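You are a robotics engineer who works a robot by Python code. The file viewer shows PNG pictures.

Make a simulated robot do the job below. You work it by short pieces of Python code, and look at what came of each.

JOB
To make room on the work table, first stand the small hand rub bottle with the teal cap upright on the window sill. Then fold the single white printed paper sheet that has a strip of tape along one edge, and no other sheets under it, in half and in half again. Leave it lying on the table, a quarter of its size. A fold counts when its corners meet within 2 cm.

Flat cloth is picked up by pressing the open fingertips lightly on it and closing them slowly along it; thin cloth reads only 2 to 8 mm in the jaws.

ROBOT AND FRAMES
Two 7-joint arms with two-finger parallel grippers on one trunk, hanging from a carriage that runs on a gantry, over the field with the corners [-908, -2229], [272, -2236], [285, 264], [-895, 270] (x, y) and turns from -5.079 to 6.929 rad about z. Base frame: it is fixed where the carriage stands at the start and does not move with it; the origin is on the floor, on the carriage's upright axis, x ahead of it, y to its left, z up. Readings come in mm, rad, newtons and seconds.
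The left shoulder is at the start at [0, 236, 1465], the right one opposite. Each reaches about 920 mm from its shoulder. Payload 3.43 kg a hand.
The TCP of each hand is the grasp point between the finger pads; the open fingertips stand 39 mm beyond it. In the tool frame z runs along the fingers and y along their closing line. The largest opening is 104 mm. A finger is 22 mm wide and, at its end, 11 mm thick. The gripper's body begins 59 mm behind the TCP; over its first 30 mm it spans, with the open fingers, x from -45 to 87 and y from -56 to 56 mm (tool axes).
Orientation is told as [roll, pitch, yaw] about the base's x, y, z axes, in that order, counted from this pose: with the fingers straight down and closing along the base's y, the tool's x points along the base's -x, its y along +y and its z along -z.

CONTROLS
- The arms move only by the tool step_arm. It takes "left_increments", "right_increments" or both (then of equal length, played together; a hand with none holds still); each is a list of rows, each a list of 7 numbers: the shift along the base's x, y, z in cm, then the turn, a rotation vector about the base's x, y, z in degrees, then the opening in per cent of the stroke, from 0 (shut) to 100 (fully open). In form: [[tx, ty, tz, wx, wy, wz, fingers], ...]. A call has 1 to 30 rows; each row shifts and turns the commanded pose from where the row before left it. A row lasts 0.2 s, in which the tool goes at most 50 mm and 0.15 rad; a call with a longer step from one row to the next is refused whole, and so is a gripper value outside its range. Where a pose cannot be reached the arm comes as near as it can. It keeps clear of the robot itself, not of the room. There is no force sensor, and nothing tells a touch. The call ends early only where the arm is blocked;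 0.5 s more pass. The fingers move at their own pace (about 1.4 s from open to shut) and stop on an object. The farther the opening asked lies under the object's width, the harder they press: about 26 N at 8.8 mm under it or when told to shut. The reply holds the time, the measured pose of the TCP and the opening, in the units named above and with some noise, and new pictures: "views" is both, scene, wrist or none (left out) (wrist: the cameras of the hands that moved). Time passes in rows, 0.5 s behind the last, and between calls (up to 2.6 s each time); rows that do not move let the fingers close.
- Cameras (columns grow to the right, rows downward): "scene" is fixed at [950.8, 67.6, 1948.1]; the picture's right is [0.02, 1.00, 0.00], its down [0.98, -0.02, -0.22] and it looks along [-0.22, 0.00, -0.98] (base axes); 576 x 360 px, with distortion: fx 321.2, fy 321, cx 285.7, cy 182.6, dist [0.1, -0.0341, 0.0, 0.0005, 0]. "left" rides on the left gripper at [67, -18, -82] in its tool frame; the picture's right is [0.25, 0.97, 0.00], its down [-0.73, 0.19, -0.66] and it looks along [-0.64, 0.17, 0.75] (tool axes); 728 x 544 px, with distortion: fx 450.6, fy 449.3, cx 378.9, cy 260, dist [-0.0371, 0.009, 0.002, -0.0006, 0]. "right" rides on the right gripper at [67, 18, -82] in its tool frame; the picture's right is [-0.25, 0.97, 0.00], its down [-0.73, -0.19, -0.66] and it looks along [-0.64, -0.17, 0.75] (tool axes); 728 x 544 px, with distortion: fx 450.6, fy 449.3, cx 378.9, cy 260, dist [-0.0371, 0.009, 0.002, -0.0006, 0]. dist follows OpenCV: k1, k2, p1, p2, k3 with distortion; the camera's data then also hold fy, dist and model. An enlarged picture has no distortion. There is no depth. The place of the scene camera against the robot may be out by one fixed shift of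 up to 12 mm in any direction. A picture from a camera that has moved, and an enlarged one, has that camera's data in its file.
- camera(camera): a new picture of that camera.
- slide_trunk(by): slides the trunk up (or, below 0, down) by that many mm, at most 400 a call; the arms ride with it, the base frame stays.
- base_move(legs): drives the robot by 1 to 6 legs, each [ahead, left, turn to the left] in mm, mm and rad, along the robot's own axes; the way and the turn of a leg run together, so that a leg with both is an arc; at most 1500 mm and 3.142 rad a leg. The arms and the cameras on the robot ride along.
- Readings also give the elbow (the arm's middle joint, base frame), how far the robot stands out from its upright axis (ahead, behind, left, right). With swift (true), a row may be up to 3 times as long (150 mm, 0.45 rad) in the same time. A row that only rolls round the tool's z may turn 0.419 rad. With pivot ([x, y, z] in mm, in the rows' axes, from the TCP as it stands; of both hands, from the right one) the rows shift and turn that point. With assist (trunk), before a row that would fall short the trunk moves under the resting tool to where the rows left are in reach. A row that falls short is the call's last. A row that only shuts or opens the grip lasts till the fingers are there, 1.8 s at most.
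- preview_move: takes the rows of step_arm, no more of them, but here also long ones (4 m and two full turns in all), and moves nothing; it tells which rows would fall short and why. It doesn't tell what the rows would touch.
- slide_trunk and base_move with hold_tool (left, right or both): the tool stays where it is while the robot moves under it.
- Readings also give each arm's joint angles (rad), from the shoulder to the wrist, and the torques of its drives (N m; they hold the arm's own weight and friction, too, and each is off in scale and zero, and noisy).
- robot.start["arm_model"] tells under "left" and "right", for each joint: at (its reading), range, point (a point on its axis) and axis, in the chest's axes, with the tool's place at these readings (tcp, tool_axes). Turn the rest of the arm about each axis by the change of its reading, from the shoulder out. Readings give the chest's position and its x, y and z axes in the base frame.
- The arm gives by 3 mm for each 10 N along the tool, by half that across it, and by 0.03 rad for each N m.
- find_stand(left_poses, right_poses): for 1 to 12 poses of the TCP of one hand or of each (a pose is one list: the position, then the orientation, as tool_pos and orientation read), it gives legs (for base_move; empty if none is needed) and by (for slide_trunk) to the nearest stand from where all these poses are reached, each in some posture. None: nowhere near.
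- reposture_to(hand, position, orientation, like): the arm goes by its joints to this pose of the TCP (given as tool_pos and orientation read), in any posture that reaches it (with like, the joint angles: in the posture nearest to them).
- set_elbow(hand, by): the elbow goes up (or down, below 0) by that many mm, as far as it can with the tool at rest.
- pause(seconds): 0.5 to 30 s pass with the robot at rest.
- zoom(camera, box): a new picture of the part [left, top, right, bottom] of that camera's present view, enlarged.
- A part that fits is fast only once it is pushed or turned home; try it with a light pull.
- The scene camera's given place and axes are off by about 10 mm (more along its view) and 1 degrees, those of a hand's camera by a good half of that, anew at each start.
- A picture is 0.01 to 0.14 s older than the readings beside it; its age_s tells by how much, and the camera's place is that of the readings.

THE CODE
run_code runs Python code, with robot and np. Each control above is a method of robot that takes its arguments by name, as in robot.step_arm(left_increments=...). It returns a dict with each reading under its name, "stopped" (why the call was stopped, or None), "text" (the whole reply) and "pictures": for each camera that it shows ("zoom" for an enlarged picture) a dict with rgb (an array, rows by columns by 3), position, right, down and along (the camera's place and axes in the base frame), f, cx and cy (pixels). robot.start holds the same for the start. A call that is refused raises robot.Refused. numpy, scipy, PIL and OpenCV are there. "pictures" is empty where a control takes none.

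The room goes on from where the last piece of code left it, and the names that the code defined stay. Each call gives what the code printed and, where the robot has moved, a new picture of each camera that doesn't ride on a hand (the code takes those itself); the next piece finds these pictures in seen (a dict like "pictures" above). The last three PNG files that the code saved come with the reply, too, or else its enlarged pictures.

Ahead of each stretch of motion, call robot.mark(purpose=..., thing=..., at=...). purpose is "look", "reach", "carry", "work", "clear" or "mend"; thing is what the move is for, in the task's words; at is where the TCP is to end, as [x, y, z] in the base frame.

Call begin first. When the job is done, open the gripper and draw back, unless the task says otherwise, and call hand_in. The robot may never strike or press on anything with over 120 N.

Request:
begin()

```text
The code runs in /workdir/runs/start0.
time_s: 0.0
left_tool_pos: [418.5, 353.0, 1216.5]
left_orientation: [0.0, -0.001, 0.0]
left_grip_width: 104.0
left_joint angles: [0.272, -0.501, 1.628, 0.934, 1.847, 2.861, 1.576]
left_joint torques: [-0.89, 10.1, 15.63, 11.16, 0.1, 0.11, -0.15]
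left_elbow: [80.4, 257.8, 1287.8]
right_tool_pos: [632.8, -179.7, 1313.0]
right_orientation: [-0.002, 0.001, 0.0]
right_grip_width: 104.1
right_joint angles: [-0.087, 0.853, 0.641, 0.565, 1.847, 2.861, 1.936]
right_joint torques: [-1.11, 26.93, 17.39, 9.08, 0.1, 0.0, -0.01]
right_elbow: [284.1, -214.1, 1385.1]
trunk travel left (down, up): [-478.0, 162.0]
robot x, y, heading: [3.9, 0.7, -0.008]
stands out: [693.0, 157.0, 419.0, 313.0]
chest position: [0.2, -1.1, 1464.4]
chest axes: [[1.0, 0.0, 0.0], [0.0, 1.0, 0.0], [0.0, 0.0, 1.0]]
at 0 s; pictures: scene
```

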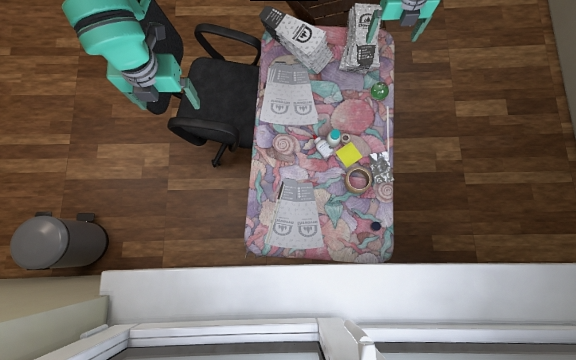

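```python
from PIL import Image
import json
print(robot.start.keys())
print(robot.start['text'])
print(json.dumps(robot.start['arm_model'],default=str))
def save(p,name):
    Image.fromarray(np.asarray(p['rgb']).astype(np.uint8)).save(name)
r=robot.zoom(camera='scene',box=[230,0,410,140]); print(r['text']); Z1=r['pictures']['zoom']; save(Z1,'z1.png')
r=robot.zoom(camera='scene',box=[230,130,410,270]); Z2=r['pictures']['zoom']; save(Z2,'z2.png')
r=robot.zoom(camera='scene',box=[300,110,396,200]); Z3=r['pictures']['zoom']; save(Z3,'z3.png')
print({k:v for k,v in Z1.items() if k!='rgb'}, Z1['rgb'].shape)
```

```text
dict_keys(['stopped', 'text', 'time_s', 'left_tool_pos', 'left_orientation', 'left_grip_width', 'left_joint angles', 'left_joint torques', 'left_elbow', 'right_tool_pos', 'right_orientation', 'right_grip_width', 'right_joint angles', 'right_joint torques', 'right_elbow', 'trunk travel left (down, up)', 'robot x, y, heading', 'stands out', 'chest position', 'chest axes', 'pictures', 'arm_model'])
time_s: 0.0
left_tool_pos: [418.5, 353.0, 1216.5]
left_orientation: [0.0, -0.001, 0.0]
left_grip_width: 104.0
left_joint angles: [0.272, -0.501, 1.628, 0.934, 1.847, 2.861, 1.576]
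left_joint torques: [-0.89, 10.1, 15.63, 11.16, 0.1, 0.11, -0.15]
left_elbow: [80.4, 257.8, 1287.8]
right_tool_pos: [632.8, -179.7, 1313.0]
right_orientation: [-0.002, 0.001, 0.0]
right_grip_width: 104.1
right_joint angles: [-0.087, 0.853, 0.641, 0.565, 1.847, 2.861, 1.936]
right_joint torques: [-1.11, 26.93, 17.39, 9.08, 0.1, 0.0, -0.01]
right_elbow: [284.1, -214.1, 1385.1]
trunk travel left (down, up): [-478.0, 162.0]
robot x, y, heading: [3.9, 0.7, -0.008]
stands out: [693.0, 157.0, 419.0, 313.0]
chest position: [0.2, -1.1, 1464.4]
chest axes: [[1.0, 0.0, 0.0], [0.0, 1.0, 0.0], [0.0, 0.0, 1.0]]
{"left": {"at": [0.27192, -0.50056, 1.62787, 0.93323, 1.84708, 2.8599, 1.57516], "range": [[-1.8675, 1.8675], [-1.15192, 2.16421], [-0.45379, 1.65806], [0.03491, 2.56563], [-2.86234, 2.86234], [-2.86234, 2.86234], [-3.00197, 3.00197]], "point": [[0.0, 235.9, 102.8], [0.0, 235.9, 0.0], [-74.7, 215.1, -141.8], [81.5, 258.6, -177.3], [200.9, 291.9, -153.8], [418.6, 352.6, -33.3], [418.6, 352.6, -103.3]], "axis": [[0.0, 0.0, 1.0], [0.2686, -0.9633, 0.0], [0.2686, -0.9633, 0.0], [0.2686, -0.9633, 0.0], [-0.85, -0.237, -0.4705], [-0.8661, 0.0038, 0.4998], [-0.0004, 0.0, 1.0]], "slides": [false, false, false, false, false, false, false], "tcp": [418.7, 352.6, -247.8], "tool_axes": [[-1.0, -0.0001, -0.0004], [-0.0001, 1.0, 0.0], [0.0004, 0.0, -1.0]]}, "right": {"at": [-0.08796, 0.85382, 0.64071, 0.56601, 1.84708, 2.86007, 1.93487], "range": [[-1.8675, 1.8675], [-1.15192, 2.16421], [-0.45379, 1.65806], [0.03491, 2.56563], [-2.86234, 2.86234], [-2.86234, 2.86234], [-3.00197, 3.00197]], "point": [[0.0, -235.9, 102.8], [0.0, -235.9, 0.0], [121.4, -225.2, -106.2], [284.9, -210.8, -81.2], [408.4, -199.9, -57.6], [633.5, -180.1, 62.8], [633.5, -180.1, -7.2]], "axis": [[0.0, 0.0, -1.0], [0.0878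, -0.9961, 0.0], [0.0878, -0.9961, 0.0], [0.0878, -0.9961, 0.0], [0.8791, 0.0775, 0.4703], [0.8092, 0.3084, -0.5], [0.0001, 0.0001, -1.0]], "slides": [false, false, false, false, false, false, false], "tcp": [633.6, -180.0, -151.7], "tool_axes": [[-1.0, 0.0001, -0.0001], [0.0001, 1.0, 0.0001], [0.0001, 0.0001, -1.0]]}}
2.64 times; it has an f, cx and cy of its own
{'position': array([ 950.8,   67.6, 1948.1]), 'right': array([0.0188, 0.9998, 0.    ]), 'down': array([ 0.9757, -0.0183, -0.2182]), 'along': array([-0.2181,  0.0041, -0.9759]), 'f': 848.2, 'cx': 199.6, 'cy': 469.1, 'age_s': 0.076} (358, 576, 3)
at 0 s; pictures: z1.png, z2.png, z3.png
```

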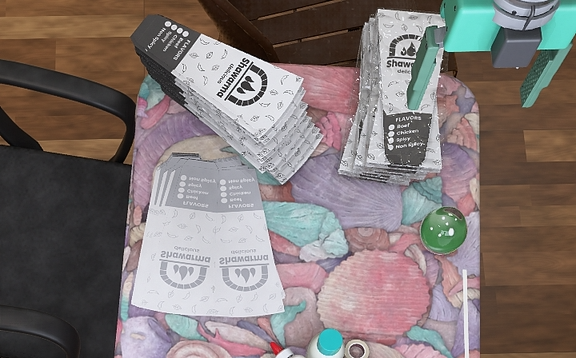

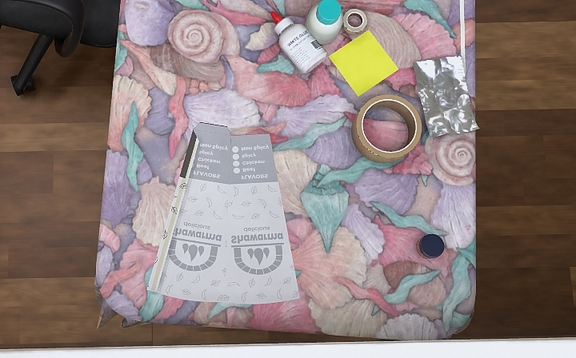

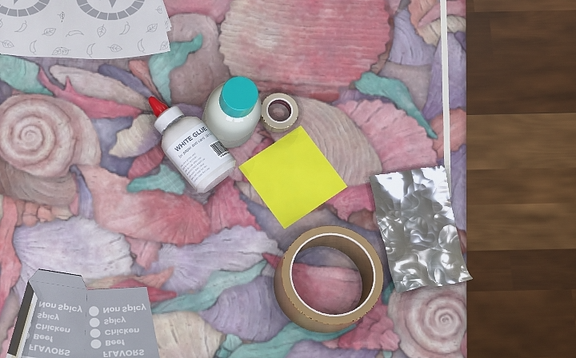

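```python
L0=robot.camera(camera='left')['pictures']['left']; save(L0,'l.png')
R0=robot.camera(camera='right')['pictures']['right']; save(R0,'r.png')
for p in (L0,R0): print({k:v for k,v in p.items() if k!='rgb'})
S0=robot.camera(camera='scene')['pictures']['scene'];print({k:v for k,v in S0.items() if k!='rgb'})
r=robot.zoom(camera='scene',box=[250,170,346,266]); Z4=r['pictures']['zoom']; save(Z4,'z4.png');print(r['text'])
```

```text
{'position': array([ 351.2,  334.5, 1298.9]), 'right': array([-2.537e-01,  9.673e-01, -1.000e-04]), 'down': array([0.7292, 0.1914, 0.657 ]), 'along': array([ 0.6356,  0.1667, -0.7539]), 'f': 450.6, 'cx': 378.9, 'cy': 260.0, 'fy': 449.3, 'dist': array([-0.0371,  0.009 ,  0.002 , -0.0006,  0.    ]), 'model': 'radial', 'age_s': 0.041}
{'position': array([ 564.7, -160.3, 1395.7]), 'right': array([ 0.2538,  0.9673, -0.0015]), 'down': array([ 0.7296, -0.1905,  0.6568]), 'along': array([ 0.6351, -0.1677, -0.7541]), 'f': 450.6, 'cx': 378.9, 'cy': 260.0, 'fy': 449.3, 'dist': array([-0.0371,  0.009 ,  0.002 , -0.0006,  0.    ]), 'model': 'radial', 'age_s': 0.033}
{'position': array([ 950.8,   67.6, 1948.1]), 'right': array([0.0188, 0.9998, 0.    ]), 'down': array([ 0.9757, -0.0183, -0.2182]), 'along': array([-0.2181,  0.0041, -0.9759]), 'f': 321.2, 'cx': 285.7, 'cy': 182.6, 'fy': 321.0, 'dist': array([ 0.1   , -0.0341,  0.    ,  0.0005,  0.    ]), 'model': 'radial', 'age_s': 0.076}
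3.75 times; it has an f, cx and cy of its own
at 0 s; pictures: l.png, r.png, z4.png
```

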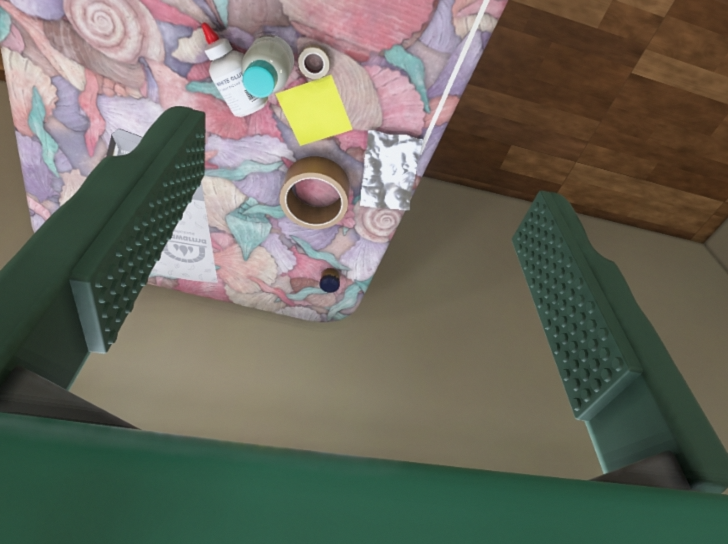

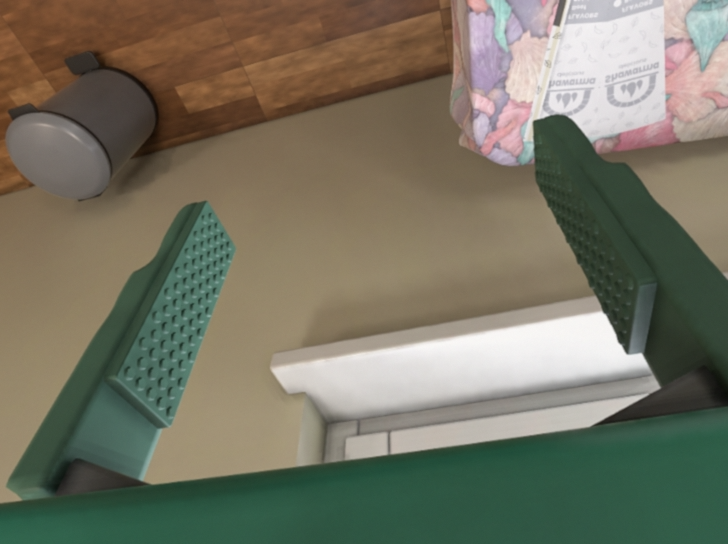

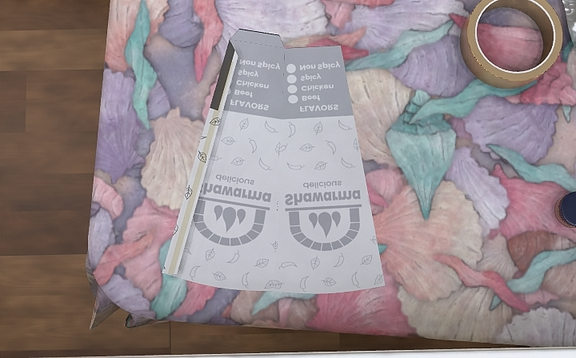

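```python
import cv2
def ray(p,u,v):
    fx=p['f']; fy=p.get('fy',fx)
    if 'dist' in p:
        K=np.array([[fx,0,p['cx']],[0,fy,p['cy']],[0,0,1.]])
        x,y=cv2.undistortPoints(np.array([[[u,v]]],float),K,np.array(p['dist'],float))[0,0]
    else: x,y=(u-p['cx'])/fx,(v-p['cy'])/fy
    d=np.array(p['right'])*x+np.array(p['down'])*y+np.array(p['along'])
    return np.array(p['position'],float),d/np.linalg.norm(d)
def onz(p,u,v,z):
    o,d=ray(p,u,v); return o+d*(z-o[2])/d[2]
def tri(*obs):
    A=np.zeros((3,3));b=np.zeros(3);rs=[ray(*o) for o in obs]
    for o,d in rs:
        M=np.eye(3)-np.outer(d,d);A+=M;b+=M@o
    X=np.linalg.solve(A,b)
    return X.round(1),[round(float(np.linalg.norm(np.cross(X-o,d))),1) for o,d in rs]
def proj(p,X):
    X=np.atleast_2d(np.array(X,float))-np.array(p['position'])
    x=X@np.array(p['right']);y=X@np.array(p['down']);z=X@np.array(p['along'])
    x=x/z;y=y/z
    if 'dist' in p:
        k1,k2,p1,p2,k3=p['dist'];r2=x*x+y*y;k=1+k1*r2+k2*r2*r2+k3*r2**3
        x,y=x*k+2*p1*x*y+p2*(r2+2*x*x),y*k+p1*(r2+2*y*y)+2*p2*x*y
    return np.stack([p['f']*x+p['cx'],p.get('fy',p['f'])*y+p['cy']],1)
def zoom(cam,box,name):
    p=robot.zoom(camera=cam,box=box)['pictures']['zoom']; save(p,name); return p
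ZL1=zoom('left',[180,10,380,160],'zl1.png')
ZR1=zoom('right',[480,0,720,180],'zr1.png')
ZL2=zoom('left',[90,110,430,340],'zl2.png')
```

```text
at 0 s; pictures: zl1.png, zr1.png, zl2.png
```

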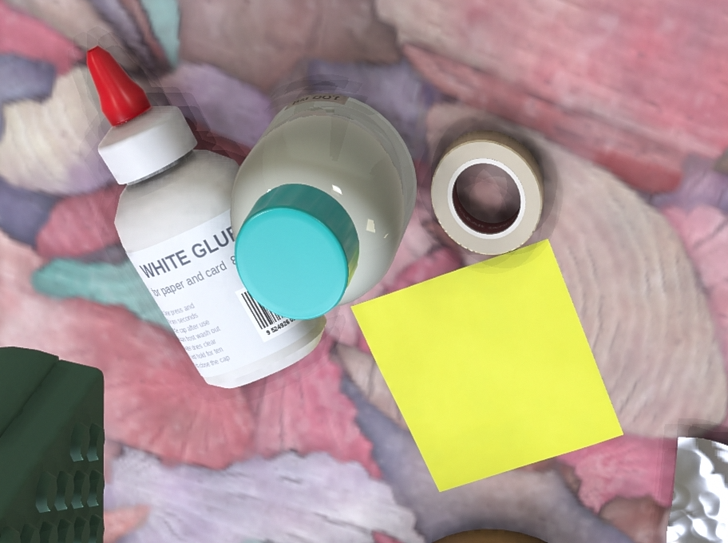

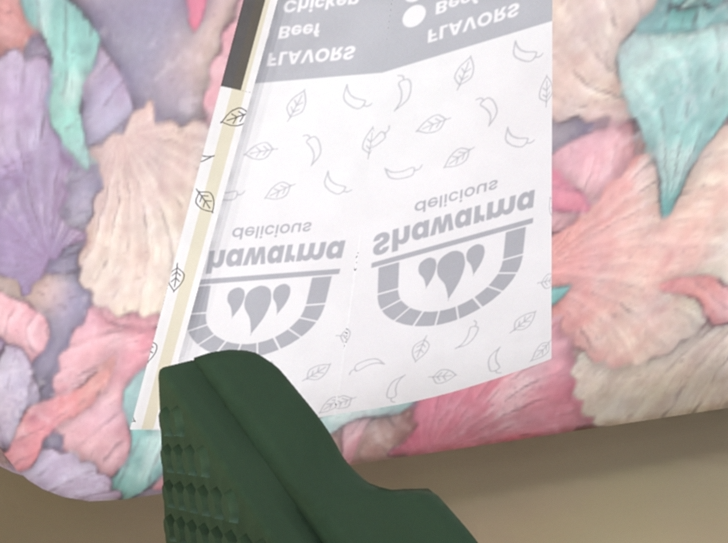

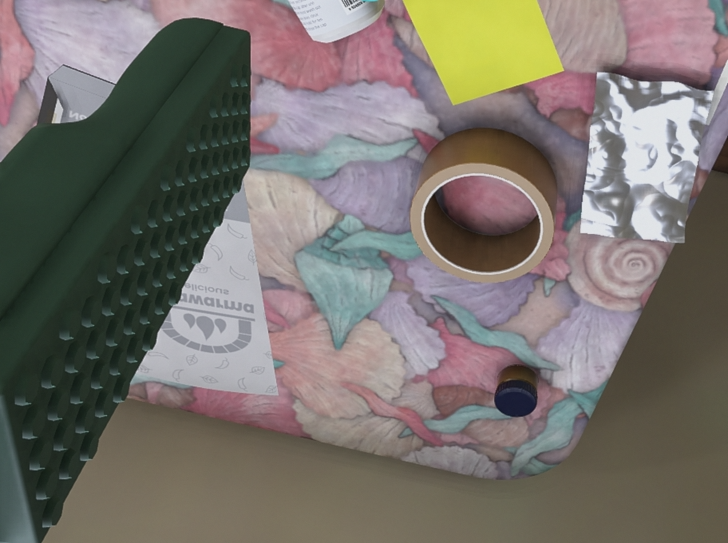

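```python
print('cap',tri((Z3,239,95),(ZL1,292,262)))
for a,b in zip([(302,126),(347,185),(285,228),(239,168)],[(548,240),(623,434),(441,491),(352,306)]):
    print('note',tri((Z3,*a),(ZL1,*b)))
print('sheet',tri((Z4,384,286),(ZL2,278,395),(ZR1,551,358)),tri((ZL2,278,395),(ZR1,551,358)),tri((Z4,384,286),(ZR1,551,358)),tri((Z4,384,286),(ZL2,278,395)))
print('sheet2',tri((Z4,163,273),(ZR1,131,429)))
print('shell tip',tri((Z4,425,219),(ZL2,338,349),(ZR1,666,216)),tri((ZL2,338,349),(ZR1,666,216)))
ZS=zoom('scene',[60,240,220,340],'zs.png')
ZR2=zoom('right',[250,280,480,470],'zr2.png')
ZS2=zoom('scene',[220,220,460,360],'zs2.png')
```

```text
cap (array([530.5, 256.9, 852. ]), [2.9, 2.9])
note (array([533.6, 326.1, 777.6]), [0.4, 0.4])
note (array([593. , 364.7, 776.4]), [0.5, 0.5])
note (array([633.1, 304.9, 771.5]), [0.4, 0.4])
note (array([573.2, 265.4, 771.6]), [1.5, 1.5])
sheet (array([933.7, 199.5, 748.6]), [12.0, 3.9, 14.4]) (array([954.1, 198.8, 729.1]), [0.1, 0.1]) (array([931.6, 195.1, 756.8]), [12.8, 12.8]) (array([924.3, 205.6, 757.3]), [0.1, 0.1])
sheet2 (array([912.9, -18. , 767.2]), [11.1, 11.1])
shell tip (array([870.9, 242.7, 748.8]), [13.0, 4.1, 15.3]) (array([890.9, 243.5, 727.7]), [0.1, 0.1])
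at 0 s; pictures: zs.png, zr2.png, zs2.png
```

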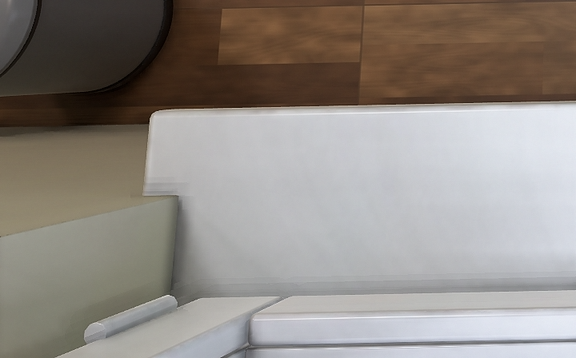

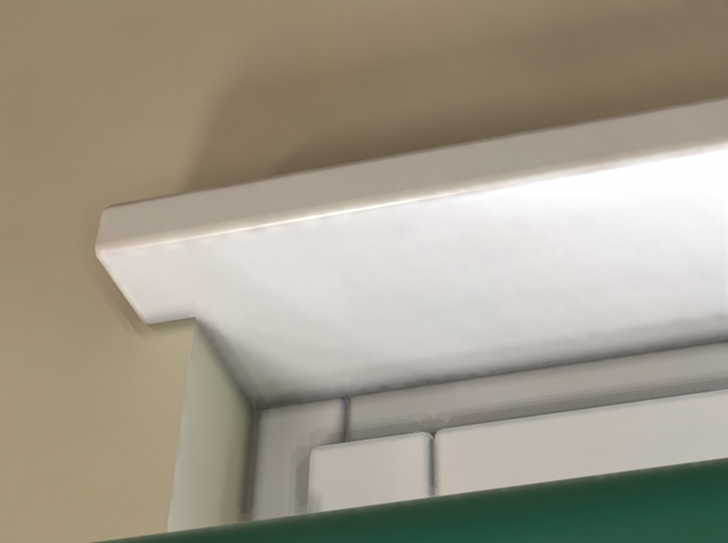

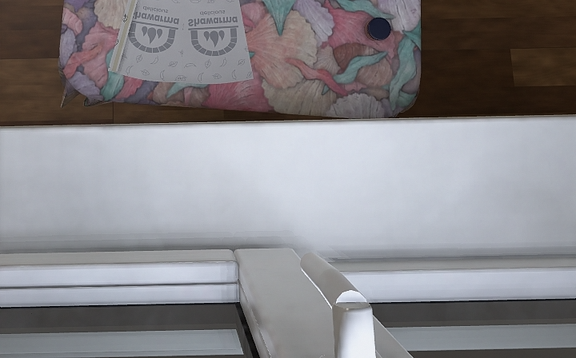

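```python
print('sill corner',tri((ZS,151,112),(ZR2,98,250)))
print('sill notch',tri((ZS,178,196),(ZR2,195,318)))
print('sill ear',tri((ZS,143,195),(ZR2,148,323)))
print('sill back',tri((ZS,174,300),(ZR2,258,408)))
ZA=zoom('scene',[100,50,220,125],'za.png')
ZB=zoom('scene',[360,0,460,62],'zb.png')
for P in ([632.8,-179.7,1313-39],[632.8,-179.7-52,1313-39],[632.8,-179.7+52,1313-39]): print(proj(ZA,P))
for P in ([418.5,353,1216.5-39],[418.5,353-52,1216.5-39],[418.5,353+52,1216.5-39]): print(proj(ZB,P))
```

```text
sill corner (array([ 978.7, -406.1, 1066.8]), [0.2, 0.2])
sill notch (array([1037.4, -382.1, 1067.2]), [1.7, 1.7])
sill ear (array([1036.3, -406. , 1067.3]), [0.5, 0.5])
sill back (array([1105.8, -374.1, 1076. ]), [2.0, 2.0])
[[338.22411158 289.6201492 ]]
[[227.15174183 291.55090484]]
[[449.23128219 287.69052692]]
[[179.33827116 268.53343137]]
[[ 65.85508959 270.4222214 ]]
[[292.76580136 266.64556759]]
at 0 s; pictures: za.png, zb.png
```

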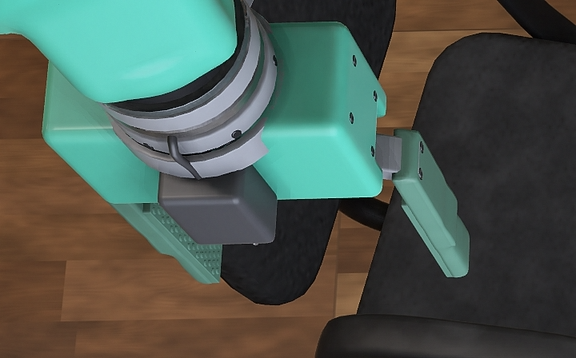

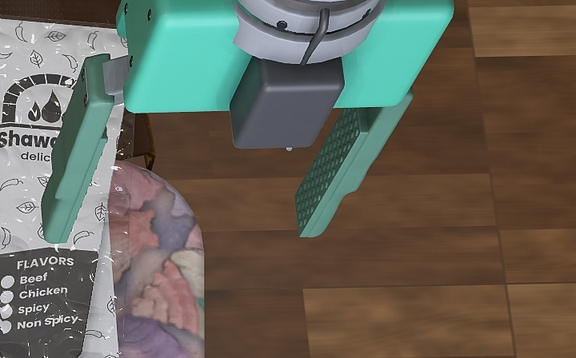

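```python
from scipy.spatial.transform import Rotation as Rot
from scipy.optimize import least_squares
CAL={'scene':np.zeros(6),'left':np.zeros(6),'right':np.zeros(6)}
def corr(p,c=None):
    c=CAL[p['cam']] if c is None else c
    R=np.stack([p['right'],p['down'],p['along']],1).astype(float)
    U,_,Vt=np.linalg.svd(R);R=U@Vt
    q=dict(p); q['position']=np.array(p['position'])+R@c[:3]
    R2=R@Rot.from_rotvec(c[3:]).as_matrix()
    q['right'],q['down'],q['along']=R2.T
    return q
def zoom(cam,box,name=None):
    p=robot.zoom(camera=cam,box=[int(b) for b in box])['pictures']['zoom']; p['cam']=cam
    if name: save(p,name)
    return p
def shot(cam,name=None):
    p=robot.camera(camera=cam)['pictures'][cam]; p['cam']=cam
    if name: save(p,name)
    return p
for p in (Z1,Z2,Z3,Z4,ZS,ZS2,ZA,ZB,S0): p['cam']='scene'
for p in (L0,ZL1,ZL2): p['cam']='left'
for p in (R0,ZR1,ZR2): p['cam']='right'
def ortho(p,z,x0,x1,y0,y1,s=2.,c=True):
    q=corr(p) if c else p
    xs=np.arange(x0,x1,1/s);ys=np.arange(y0,y1,1/s)
    X,Y=np.meshgrid(xs,ys,indexing='ij')
    P=np.stack([X.ravel(),Y.ravel(),np.full(X.size,z)],1)
    uv=proj(q,P).astype(np.float32)
    uv[((P-q['position'])@q['along'])<1]=-1000
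    return cv2.remap(np.ascontiguousarray(p['rgb']).astype(np.uint8),uv[:,0].reshape(X.shape),uv[:,1].reshape(X.shape),cv2.INTER_CUBIC)
sift=cv2.SIFT_create(nfeatures=5000,contrastThreshold=0.015)
def match(p,q,z,box=(300,1000,-100,450),s=1.5,maxd=45,thr=1.5):
    fs=[]
    for a in (p,q):
        o=ortho(a,z,*box,s=s); g=cv2.cvtColor(o,cv2.COLOR_RGB2GRAY)
        m=cv2.erode((o.sum(2)>0).astype(np.uint8),np.ones((15,15)))
        k,d=sift.detectAndCompute(cv2.createCLAHE(2.,(6,6)).apply(g),m)
        if d is None or len(k)<8: return None
        fs.append((np.array([[box[0]+kk.pt[1]/s,box[2]+kk.pt[0]/s] for kk in k]),d))
    ms=cv2.BFMatcher().knnMatch(fs[0][1],fs[1][1],k=2)
    g=[(m.queryIdx,m.trainIdx) for m,n in ms if m.distance<0.8*n.distance and np.linalg.norm(fs[0][0][m.queryIdx]-fs[1][0][m.trainIdx])<maxd]
    if len(g)<10: return None
    A=fs[0][0][[i for i,j in g]];B=fs[1][0][[j for i,j in g]]
    H,inl=cv2.findHomography(A,B,cv2.RANSAC,thr)
    if H is None: return None
    inl=inl.ravel()>0;A=A[inl];B=B[inl]
    if len(A)<10: return None
    f=lambda a,P:proj(corr(a),np.c_[P,np.full(len(P),z)])
    return (p,q,f(p,A),f(q,B))
ZT=[zoom('scene',b) for b in ([240,170,336,266],[310,170,406,266],[240,90,336,186],[310,90,406,186])]
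ZLs=[zoom('left',b) for b in ([0,0,260,195],[200,0,520,240],[140,150,420,340])]
ZRs=[zoom('right',b) for b in ([440,0,728,200],)]
MS=[]
for a in ZT:
    for b in ZLs+ZRs:
        m=match(a,b,755)
        if m: MS.append(m);print(a['cam'],b['cam'],len(m[2]))
for a in ZLs:
    m=match(a,ZRs[0],755,maxd=60)
    if m: MS.append(m);print('lr',len(m[2]))
```

```text
scene left 381
scene left 413
scene left 1113
scene right 935
scene left 124
scene left 514
scene left 1638
scene right 552
scene left 655
scene left 316
scene left 70
scene left 307
scene left 570
scene left 74
lr 160
lr 116
lr 532
at 0 s; pictures: 022_zoom.png, 023_zoom.png, 024_zoom.png
```

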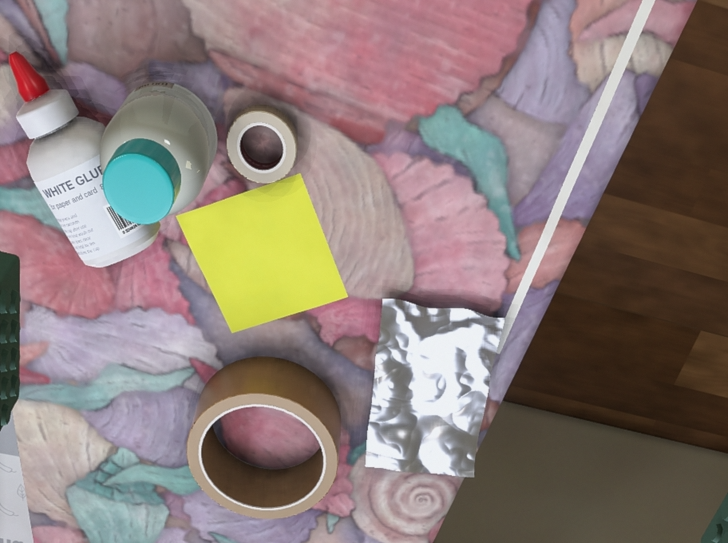

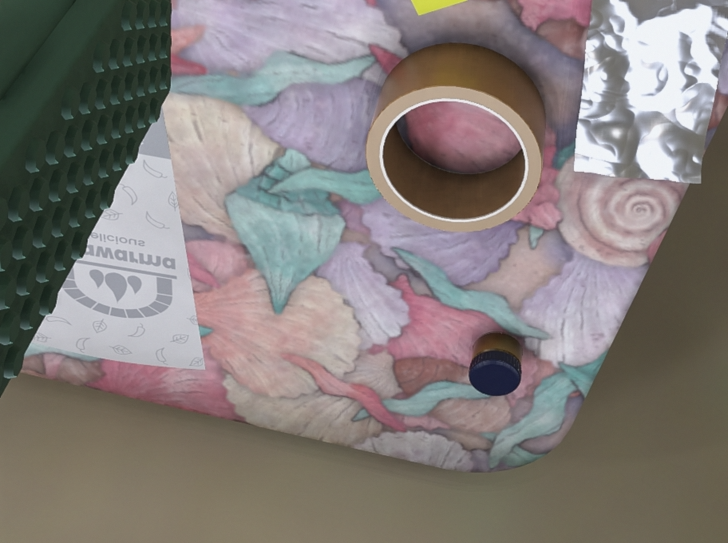

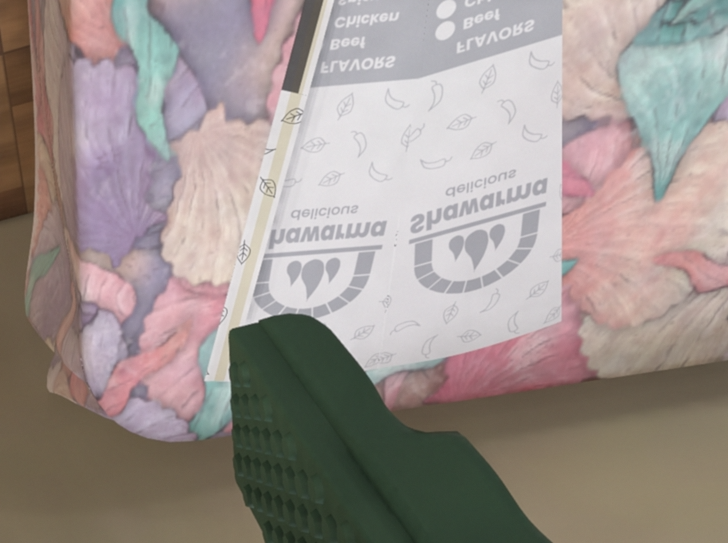

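```python
def rays(p,uv):
    fx=p['f']; fy=p.get('fy',fx); uv=np.asarray(uv,float)
    if 'dist' in p:
        K=np.array([[fx,0,p['cx']],[0,fy,p['cy']],[0,0,1.]])
        xy=cv2.undistortPoints(uv[:,None,:],K,np.array(p['dist'],float))[:,0]
    else: xy=(uv-[p['cx'],p['cy']])/[fx,fy]
    return xy[:,:1]*p['right']+xy[:,1:]*p['down']+p['along']
def onzs(p,uv,z):
    d=rays(p,uv); return p['position']+d*((z-p['position'][2])/d[:,2])[:,None]
R0m=np.diag([-1.,1,-1])
def Rtool(o): return Rot.from_euler('xyz',o).as_matrix()@R0m
KN=[]  # known points (pic,X,uv,sigma_mm)
def fit(MS,h0=755,verbose=True):
    global TABLE
    rng=np.random.default_rng(0)
    sub=[]
    for p,q,a,b in MS:
        i=rng.permutation(len(a))[:40]; sub.append((p,q,a[i],b[i]))
    keys={}
    def key(p): 
        if p['cam']=='scene': return None
        return (p['cam'],p.get('stand',0))
    for p,q,a,b in sub:
        for t in (p,q):
            k=key(t)
            if k is not None and k not in keys: keys[k]=len(keys)
    def cc(p,x):
        i=['scene','left','right'].index(p['cam']); c=x[6*i:6*i+6].copy()
        k=key(p)
        if k in keys: c=c+x[19+6*keys[k]:25+6*keys[k]]
        return corr(p,c)
    sig=np.r_[[10,10,12,.012,.012,.012],[3.5,3.5,4,.007,.007,.007]*2,[100],[.5,.5,.5,.0012,.0012,.0012]*len(keys)]
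    def res(z):
        x=z*sig; h=h0+x[18]; r=[z]
        for p,q,a,b in sub:
            r.append(((onzs(cc(p,x),a,h)-onzs(cc(q,x),b,h))[:,:2]/0.7).ravel())
        for p,X,uv,s in KN:
            c=cc(p,x); d=(np.array(X)-c['position'])@c['along']
            r.append((proj(c,X)[0]-uv)*d/p['f']/s)
        return np.concatenate(r)
    s=least_squares(res,np.zeros(len(sig)),loss='soft_l1',f_scale=2.)
    x=s.x*sig; cov=np.linalg.inv(s.jac.T@s.jac); sd=np.sqrt(np.diag(cov))*sig
    for i,k in enumerate(['scene','left','right']):
        CAL[k]=x[6*i:6*i+6]
        if verbose: print(k,x[6*i:6*i+3].round(1),np.degrees(x[6*i+3:6*i+6]).round(2),'sd',sd[6*i:6*i+3].round(1))
    TABLE=h0+x[18]; print('table',TABLE.round(1),'+-',sd[18].round(1),'rms',np.sqrt(np.mean(s.fun[len(sig):]**2)).round(2))
    if KN: print(s.fun[-2*len(KN):].round(1))
fit(MS)
ZF1=zoom('left',[130,90,250,180],'zf1.png');ZF2=zoom('left',[480,170,600,260],'zf2.png')
st=robot.start
def toolpt(r,h,v): return np.array(r[h+'_tool_pos'])+Rtool(r[h+'_orientation'])@np.array(v,float)
for sx in (-11,0,11):
    print(sx,proj(corr(ZF1),toolpt(st,'left',[sx,-52,39])),proj(corr(ZF2),toolpt(st,'left',[sx,52,39])))
    print('  scene',proj(corr(ZA),toolpt(st,'right',[sx,-52,39])),proj(corr(ZA),toolpt(st,'right',[sx,52,39])),proj(corr(ZB),toolpt(st,'left',[sx,-52,39])),proj(corr(ZB),toolpt(st,'left',[sx,52,39])))
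```

```text
scene [-0.2 13.8  9.6] [-0.47 -0.1   0.32] sd [3.7 4.5 6.4]
left [-2.8 -0.4 -2. ] [-0.31  0.29  0.15] sd [3.6 2.8 3. ]
right [ 2.9 -0.8 -1.4] [0.43 0.3  0.45] sd [3.3 2.8 3. ]
table 741.6 +- 6.3 rms 0.3
-11 [[517.08883032 453.79470834]] [[266.73465872 376.45817804]]
  scene [[216.8919229  269.60146498]] [[442.97805901 264.5079527 ]] [[ 74.49991892 231.15148868]] [[305.6452954  225.83059986]]
0 [[521.90997672 262.31828266]] [[358.34363676 224.33046169]]
  scene [[218.4508168  247.47281929]] [[443.80929    242.40899682]] [[ 72.56964456 209.51407817]] [[303.08859355 204.21336747]]
11 [[527.27978948  49.05104956]] [[459.05328192  57.08999399]]
  scene [[219.9997151  225.48606227]] [[444.63519435 220.45165423]] [[ 70.64981568 187.99375631]] [[300.54572336 182.71308355]]
at 0 s; pictures: zf1.png, zf2.png
```

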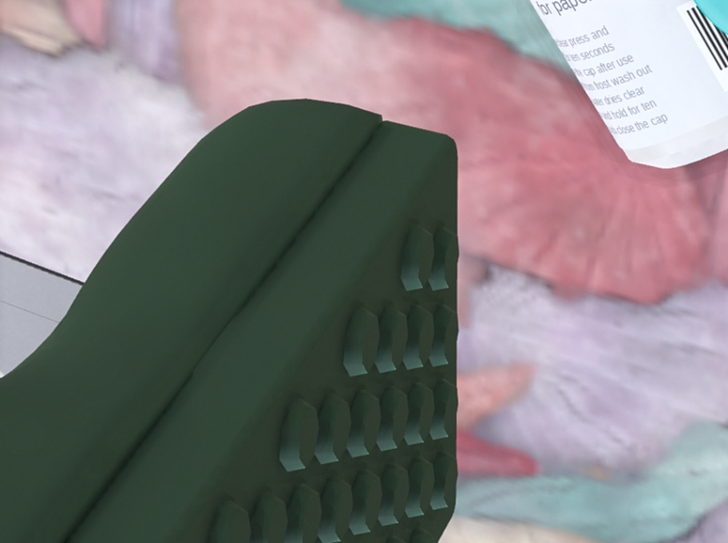

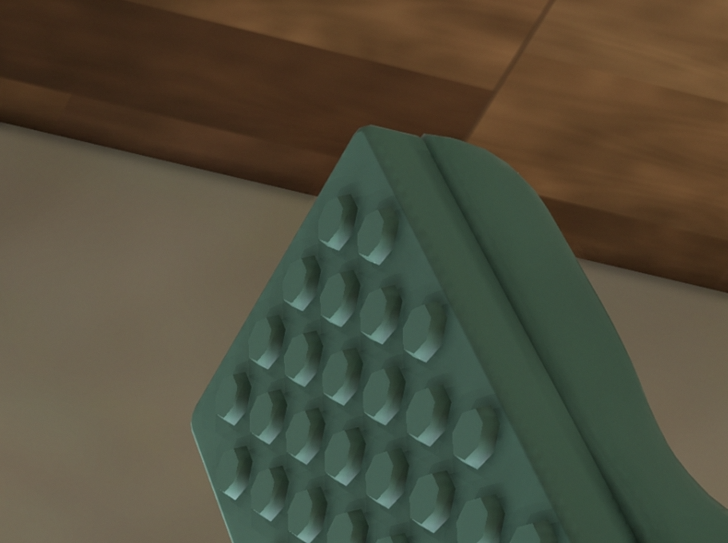

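```python
ZF3=zoom('right',[150,180,270,270],'zf3.png');ZF4=zoom('right',[490,100,610,190],'zf4.png')
for sx in (-10.3,10.3):
    print(sx,proj(corr(ZF3),toolpt(st,'right',[sx,-52,39])),proj(corr(ZF4),toolpt(st,'right',[sx,52,39])))
```

```text
-10.3 [[460.69590694 367.89608873]] [[261.82247413 429.62013901]]
10.3 [[276.90264366  72.22996575]] [[245.40970639  57.12926587]]
at 0 s; pictures: zf3.png, zf4.png
```

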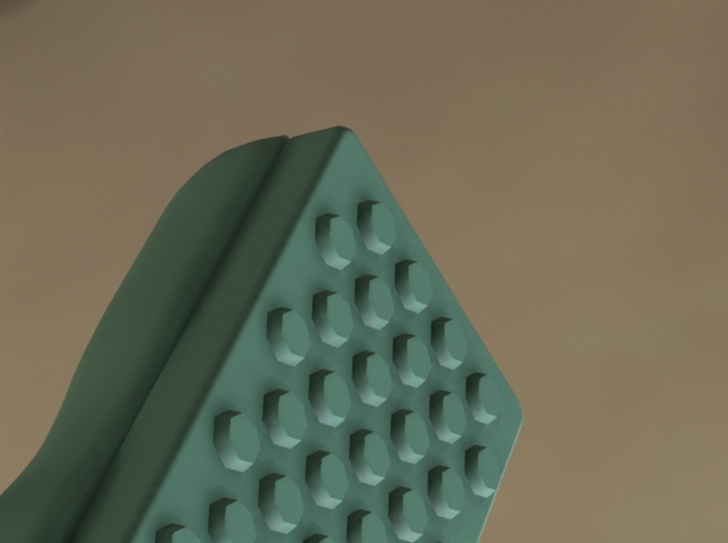

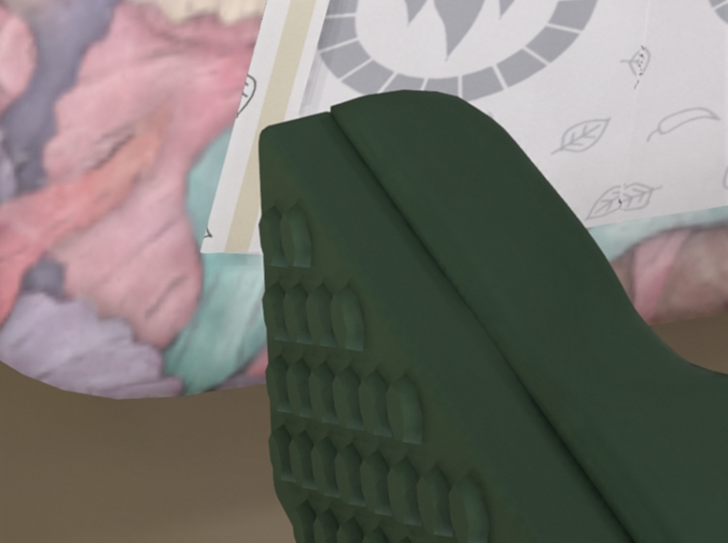

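```python
def setKN(a=10.3,b=53,c=39):
    KN[:]=[(ZF1,toolpt(st,'left',[a,-b,c]),(456,137),.5),(ZF1,toolpt(st,'left',[-a,-b,c]),(456,515),.5),
     (ZF2,toolpt(st,'left',[a,b,c]),(363,124),.5),(ZF2,toolpt(st,'left',[-a,b,c]),(189,425),.5),
     (ZF3,toolpt(st,'right',[a,-b,c]),(349,124),.5),(ZF3,toolpt(st,'right',[-a,-b,c]),(524,415),.5),
     (ZF4,toolpt(st,'right',[a,b,c]),(259,128),.5),(ZF4,toolpt(st,'right',[-a,b,c]),(275,492),.5),
     (ZA,toolpt(st,'right',[-a,-b,c]),(220,281),1.5),(ZA,toolpt(st,'right',[-a,b,c]),(447,276),1.5),
     (ZB,toolpt(st,'left',[-a,-b,c]),(66,241),1.5),(ZB,toolpt(st,'left',[-a,b,c]),(300,236),1.5)]
setKN(); fit(MS)
def T(*obs): return tri(*[(corr(o[0]),o[1],o[2]) for o in obs])
print('cap',T((Z3,239,95),(ZL1,292,262)))
print('sheet',T((Z4,384,286),(ZL2,278,395),(ZR1,551,358)),T((Z4,163,273),(ZR1,131,429)))
print('sill corner',T((ZS,151,112),(ZR2,98,250)))
print('sill notch',T((ZS,178,196),(ZR2,195,318)))
print('sill ear',T((ZS,143,195),(ZR2,148,323)))
print('sill back',T((ZS,174,300),(ZR2,258,408)))
o=ortho(ZT[0],TABLE,640,1000,-100,260,s=2.5); Image.fromarray(o).save('o.png')
Z5=zoom('scene',[310,115,360,165],'z5.png')
```

```text
scene [-0.5 10.2  3.8] [-0.46 -0.09  0.48] sd [1.5 1.3 1.1]
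left [ 1.5 -2.9 -6.7] [-0.32  0.18  0.26] sd [0.6 0.6 0.7]
right [ 1.1 -2.7 -7.7] [0.43 0.14 0.53] sd [0.6 0.6 0.8]
table 739.8 +- 1.0 rms 0.31
[ 0.   1.  -0.1 -1.  -0.4  0.7  0.5 -1.2 -0.3  1.  -0.7 -0.5  0.5  0.6
  0.4 -0.9 -0.2 -0.   0.3 -0.3  0.2  0.4  0.2  0.1]
cap (array([540.7, 256.6, 820.9]), [0.1, 0.1])
sheet (array([943.4, 202.8, 739.5]), [0.5, 0.1, 0.5]) (array([925.6, -14. , 739.7]), [0.4, 0.4])
sill corner (array([ 991.8, -416.7, 1048.2]), [0.8, 0.8])
sill notch (array([1051.5, -391.4, 1050.5]), [0.1, 0.1])
sill ear (array([1050.2, -416.1, 1050.2]), [0.8, 0.8])
sill back (array([1120.6, -382.6, 1061.3]), [0.0, 0.0])
at 0 s; pictures: o.png, z5.png
```

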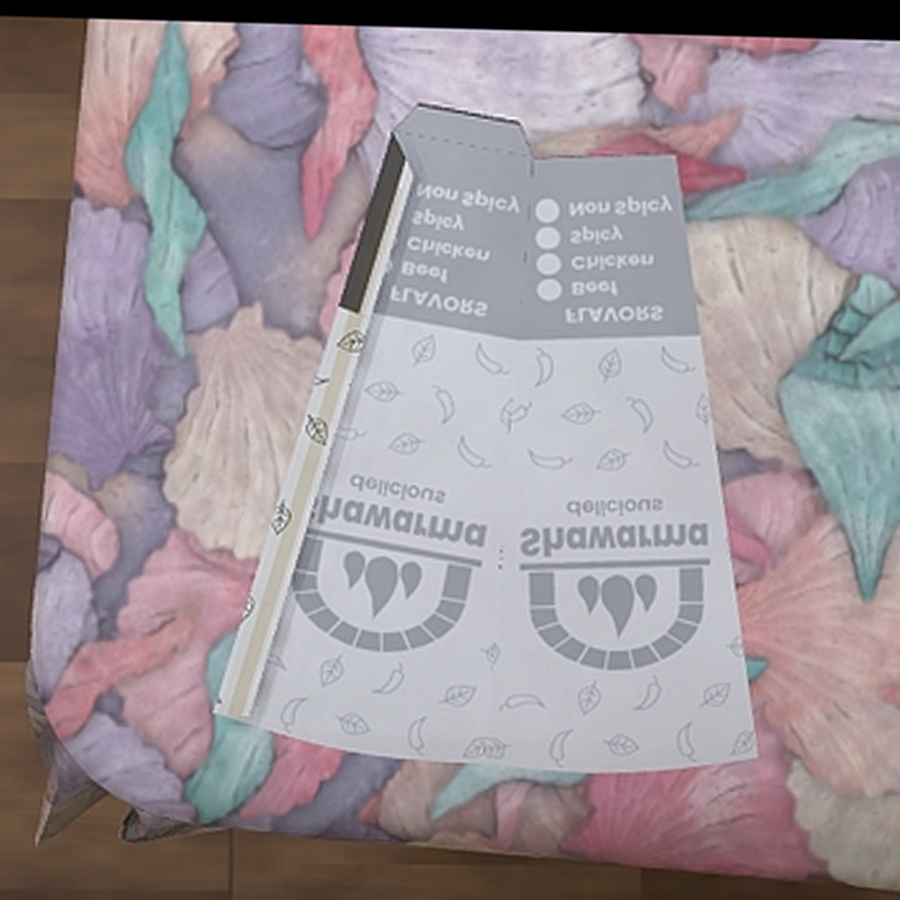

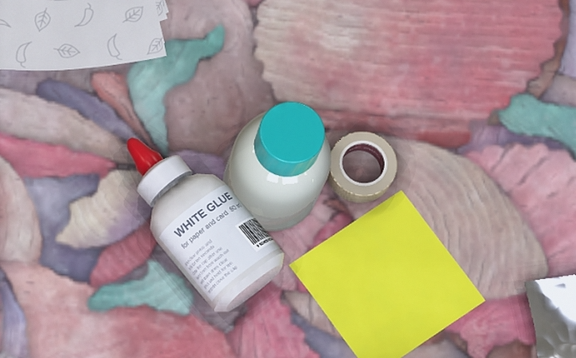

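```python
a=zoom('right',[540,0,670,97],'a.png')
b=zoom('scene',[262,174,330,216],'b.png')
ZL3=zoom('left',[205,20,335,117])
ims=[]
for p,z in ((Z5,821),(ZL3,821),(Z5,780),(ZL3,780),(Z5,740),(ZL3,740)):
    o=ortho(p,z,480,610,190,320,s=3).copy()
    for k in range(0,390,30):
        cv2.line(o,(k,0),(k,6),(0,0,0),1);cv2.line(o,(0,k),(6,k),(0,0,0),1)
    cv2.circle(o,(int((256.6-190)*3),int((540.7-480)*3)),2,(255,0,0),-1)
    ims.append(o)
Image.fromarray(np.vstack([np.hstack(ims[0::2]),np.hstack(ims[1::2])])).save('c.png')
```

```text
at 0 s; pictures: a.png, b.png, c.png
```

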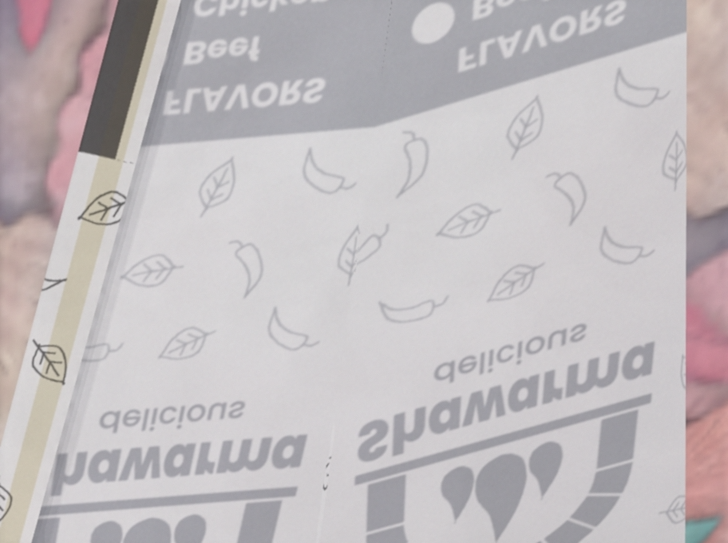

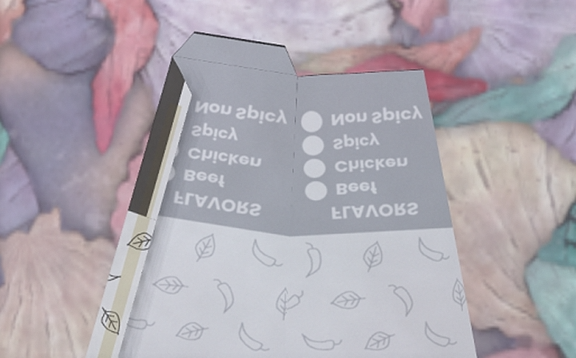

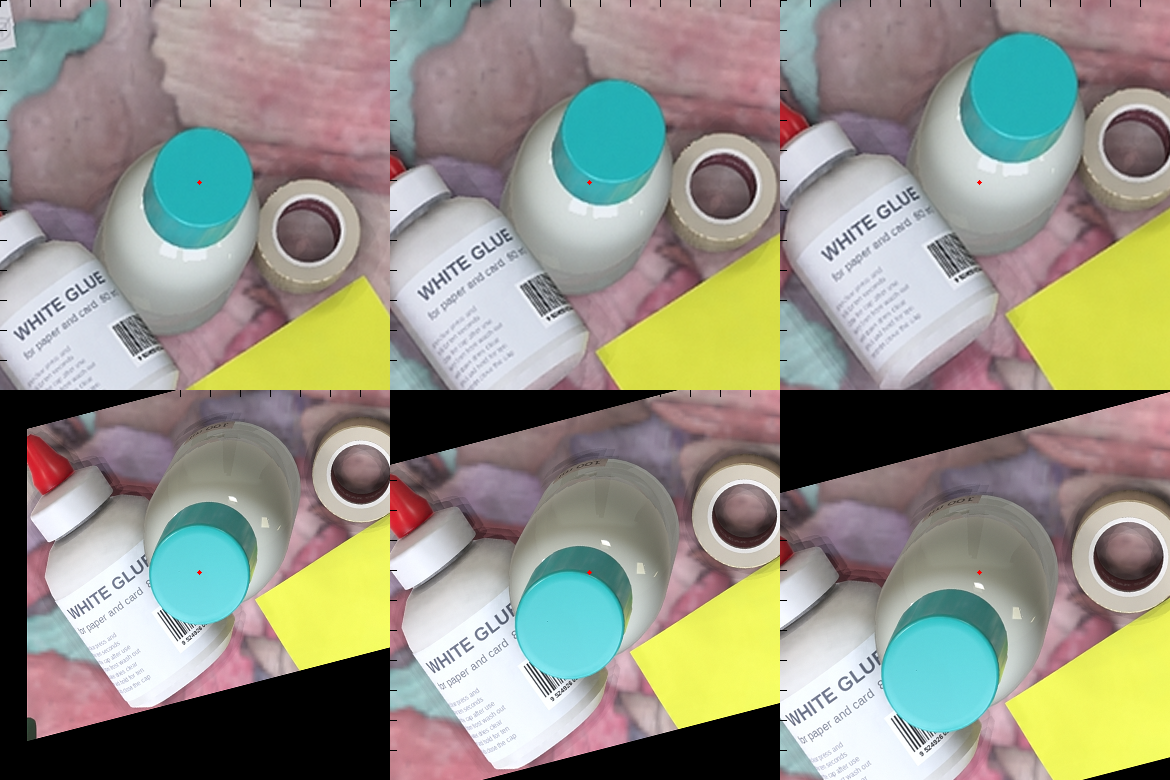

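```python
def G(p,u,v,z): return onz(corr(p),u,v,z).round(1)
print('sill front',G(ZS2,0,126,1050),G(ZS2,570,115,1050),'back',G(ZS2,0,252,1050),G(ZS2,570,258,1050),G(ZS2,280,246,1050))
o=ortho(S0,740,0,1050,-150,620,s=1); Image.fromarray(o).save('o.png')
AM=robot.start['arm_model']
def fk(h,q,chest=np.zeros(3),heading=0.):
    m=AM[h]; R=np.eye(3);t=np.zeros(3);pts=[]
    for i in range(7):
        p=np.array(m['point'][i]);a=np.array(m['axis'][i]);a=a/np.linalg.norm(a)
        pts.append(R@p+t)
        Ri=Rot.from_rotvec(a*(q[i]-m['at'][i])).as_matrix()
        t=t+R@(p-Ri@p);R=R@Ri
    tcp=R@np.array(m['tcp'])+t; Rt=R@np.array(m['tool_axes']).T
    H=Rot.from_euler('z',heading).as_matrix()
    return H@tcp+chest,H@Rt,np.array(pts)@H.T+chest
m=AM['left'];P=np.array(m['point']);print([np.linalg.norm(P[i+1]-P[i]).round(1) for i in range(6)],np.linalg.norm(P[5]-P[3]))
print(robot.find_stand(left_poses=[[541,257,796,0,0,-0.94],[541,257,900,0,0,-0.94]])['text'])
print(robot.find_stand(left_poses=[[541,257,796,0,0,-0.94],[541,257,900,0,0,-0.94],[1045,420,1107,0,0,0],[1045,420,1200,0,0,0]])['text'])
print(robot.preview_move(left_increments=[[12.2,-9.6,-30,0,0,-54,70],[0,0,-12,0,0,0,70]])['text'])
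Z6=zoom('scene',[300,250,576,360],'z6.png')
```

```text
sill front [ 991.3 -112.8 1050. ] [ 996.2  514.  1050. ] back [1121.4 -110.7 1050. ] [1143.1  494.  1050. ] [1123.1  187.4 1050. ]
[np.float64(102.8), np.float64(161.6), np.float64(166.0), np.float64(126.2), np.float64(256.1), np.float64(70.0)] 378.4288704631295
legs: []
by: -300.0
legs: [[281.9, 230.0, 0.0], [0.0, 0.0, -1.047]]
by: -100.0
every row is in reach
at 0 s; pictures: scene, o.png, z6.png
```

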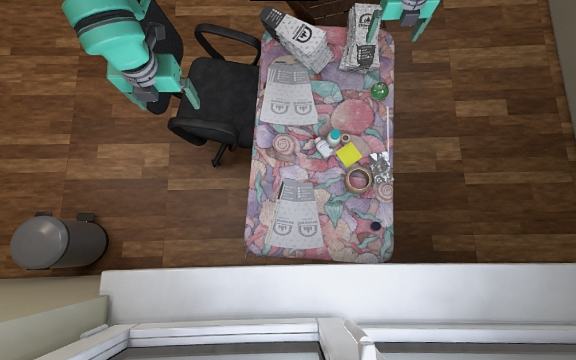

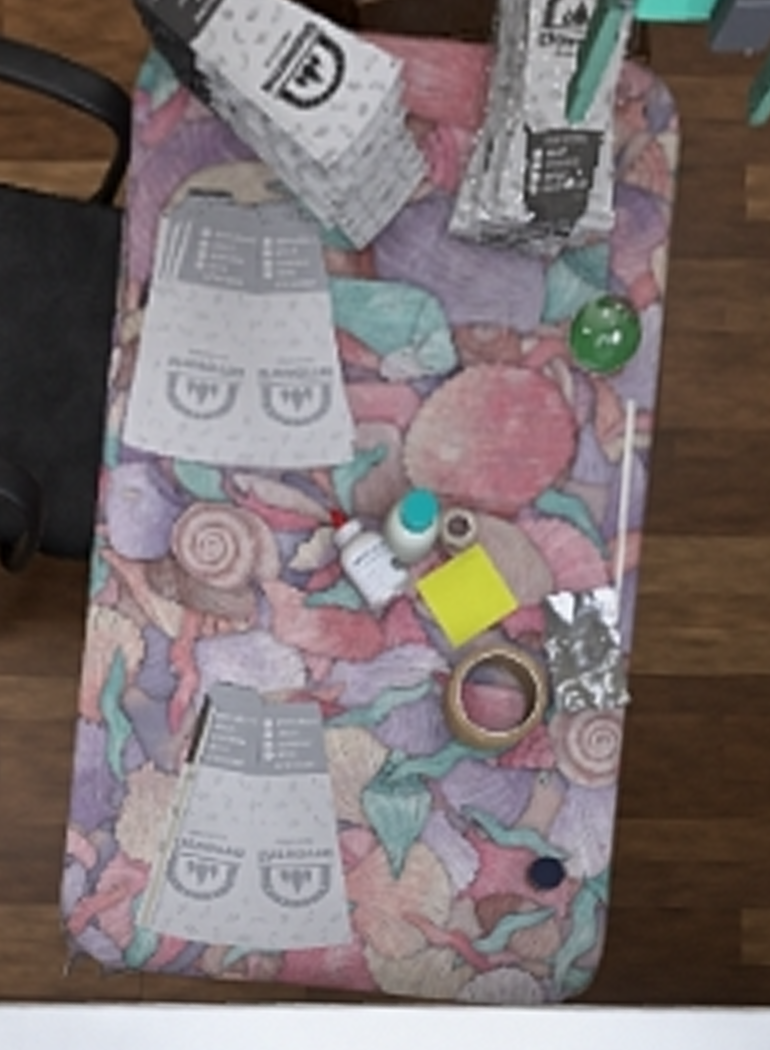

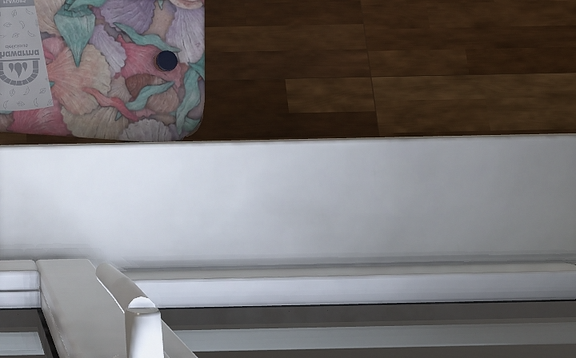

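```python
from scipy.spatial.transform import Slerp
from scipy.interpolate import PchipInterpolator
LAST=dict(robot.start); STAND=[0]
CMD={h:[np.array(st[h+'_tool_pos'],float),Rtool(st[h+'_orientation']),100.] for h in('left','right')}
def sync(r,hs=('left','right')):
    for h in hs: CMD[h][0]=np.array(r[h+'_tool_pos'],float);CMD[h][1]=Rtool(r[h+'_orientation'])
def RY(roll=0,pitch=0,yaw=0): return Rtool(np.radians([roll,pitch,yaw]))
def show(r,hs=('left','right')):
    LAST.update(r);STAND[0]+=1
    print('t',r['time_s'],'stopped',r['stopped'],'base',r['robot x, y, heading'],'chest',r['chest position'])
    for h in hs: print(h,r[h+'_tool_pos'],np.degrees(r[h+'_orientation']).round(1),'w',r[h+'_grip_width'],'elbow',r[h+'_elbow'],'q',np.round(r[h+'_joint angles'],2),'tau',r[h+'_joint torques'])
def dense(h,wps,ns):
    # wps: (pos,R,grip) ; ns rows for each leg ; smooth path through them
    W=[tuple(CMD[h])]+[(np.array(p,float),R,g) for p,R,g in wps]
    t=np.r_[0,np.cumsum(ns)]; tt=np.arange(1,t[-1]+1)
    P=PchipInterpolator(t,np.array([w[0] for w in W]))(tt)
    Rs=Slerp(t,Rot.from_matrix([w[1] for w in W]))(tt).as_matrix()
    g=np.interp(tt,t,[w[2] for w in W])
    return list(zip(P,Rs,g))
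def torows(h,poses):
    p0,R0,_=CMD[h];rows=[]
    for p,R,g in poses:
        rows.append([*((np.array(p)-p0)/10),*np.degrees(Rot.from_matrix(R@R0.T).as_rotvec()),float(np.clip(g,0,100))]);p0,R0=np.array(p,float),R
    return [[float(round(v,4)) for v in r] for r in rows]
def play(left=None,right=None,pre=False,**kw):
    a={};D={h:v for h,v in (('left',left),('right',right)) if v is not None}
    n=max(len(v) for v in D.values())
    for h,v in D.items():
        v=list(v)+[v[-1]]*(n-len(v)); a[h+'_increments']=torows(h,v)
    if pre:
        for k,v in a.items():
            v=np.array(v);print(k,len(v),'max step',np.linalg.norm(v[:,:3],axis=1).max().round(2),np.linalg.norm(v[:,3:6],axis=1).max().round(1))
        print(robot.preview_move(**a)['text']);return
    r=robot.step_arm(**a,**kw)
    for h,v in D.items(): CMD[h]=[np.array(v[-1][0],float),v[-1][1],v[-1][2]]
    show(r,tuple(D))
    if r['stopped']: print(r['text']); sync(r,tuple(D))
    return r
_shot,_zoom=shot,zoom
def shot(cam,name=None):
    p=_shot(cam,name);p['stand']=STAND[0];return p
def zoom(cam,box,name=None):
    p=_zoom(cam,box,name);p['stand']=STAND[0];return p
robot.mark(purpose='reach',thing='hand rub bottle',at=[541,257,798])
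r=robot.slide_trunk(by=-200);show(r);sync(r)
r=play(left=dense('left',[([541,257,895],RY(yaw=-54),74)],[8]))
L1=shot('left','l.png')
```

```text
t 3.0 stopped None base [3.9, 0.7, -0.008] chest [0.3, -0.3, 1269.8]
left [419.6, 352.3, 1016.9] [ 0.  -0.1  0. ] w 104.0 elbow [80.3, 255.4, 1086.0] q [ 0.27 -0.49  1.59  0.97  1.84  2.87  1.56] tau [-0.55, 10.3, 16.43, 11.29, 0.04, 0.17, -0.23]
right [633.2, -179.9, 1112.5] [-0.1  0.2  0. ] w 104.1 elbow [286.3, -210.1, 1184.4] q [-0.09  0.85  0.61  0.6   1.84  2.87  1.93] tau [-1.45, 28.4, 17.82, 9.43, 0.06, 0.05, 0.0]
t 5.2 stopped None base [3.8, 0.7, -0.008] chest [-0.5, -0.6, 1271.4]
left [539.2, 259.4, 894.9] [  0.   -0.1 -54.1] w 76.4 elbow [164.8, 244.9, 1059.7] q [0.04 0.04 0.99 0.78 2.32 2.27 1.33] tau [-0.18, 15.21, 17.0, 11.94, 0.23, -0.04, -0.13]
at 5 s; pictures: scene, l.png
```

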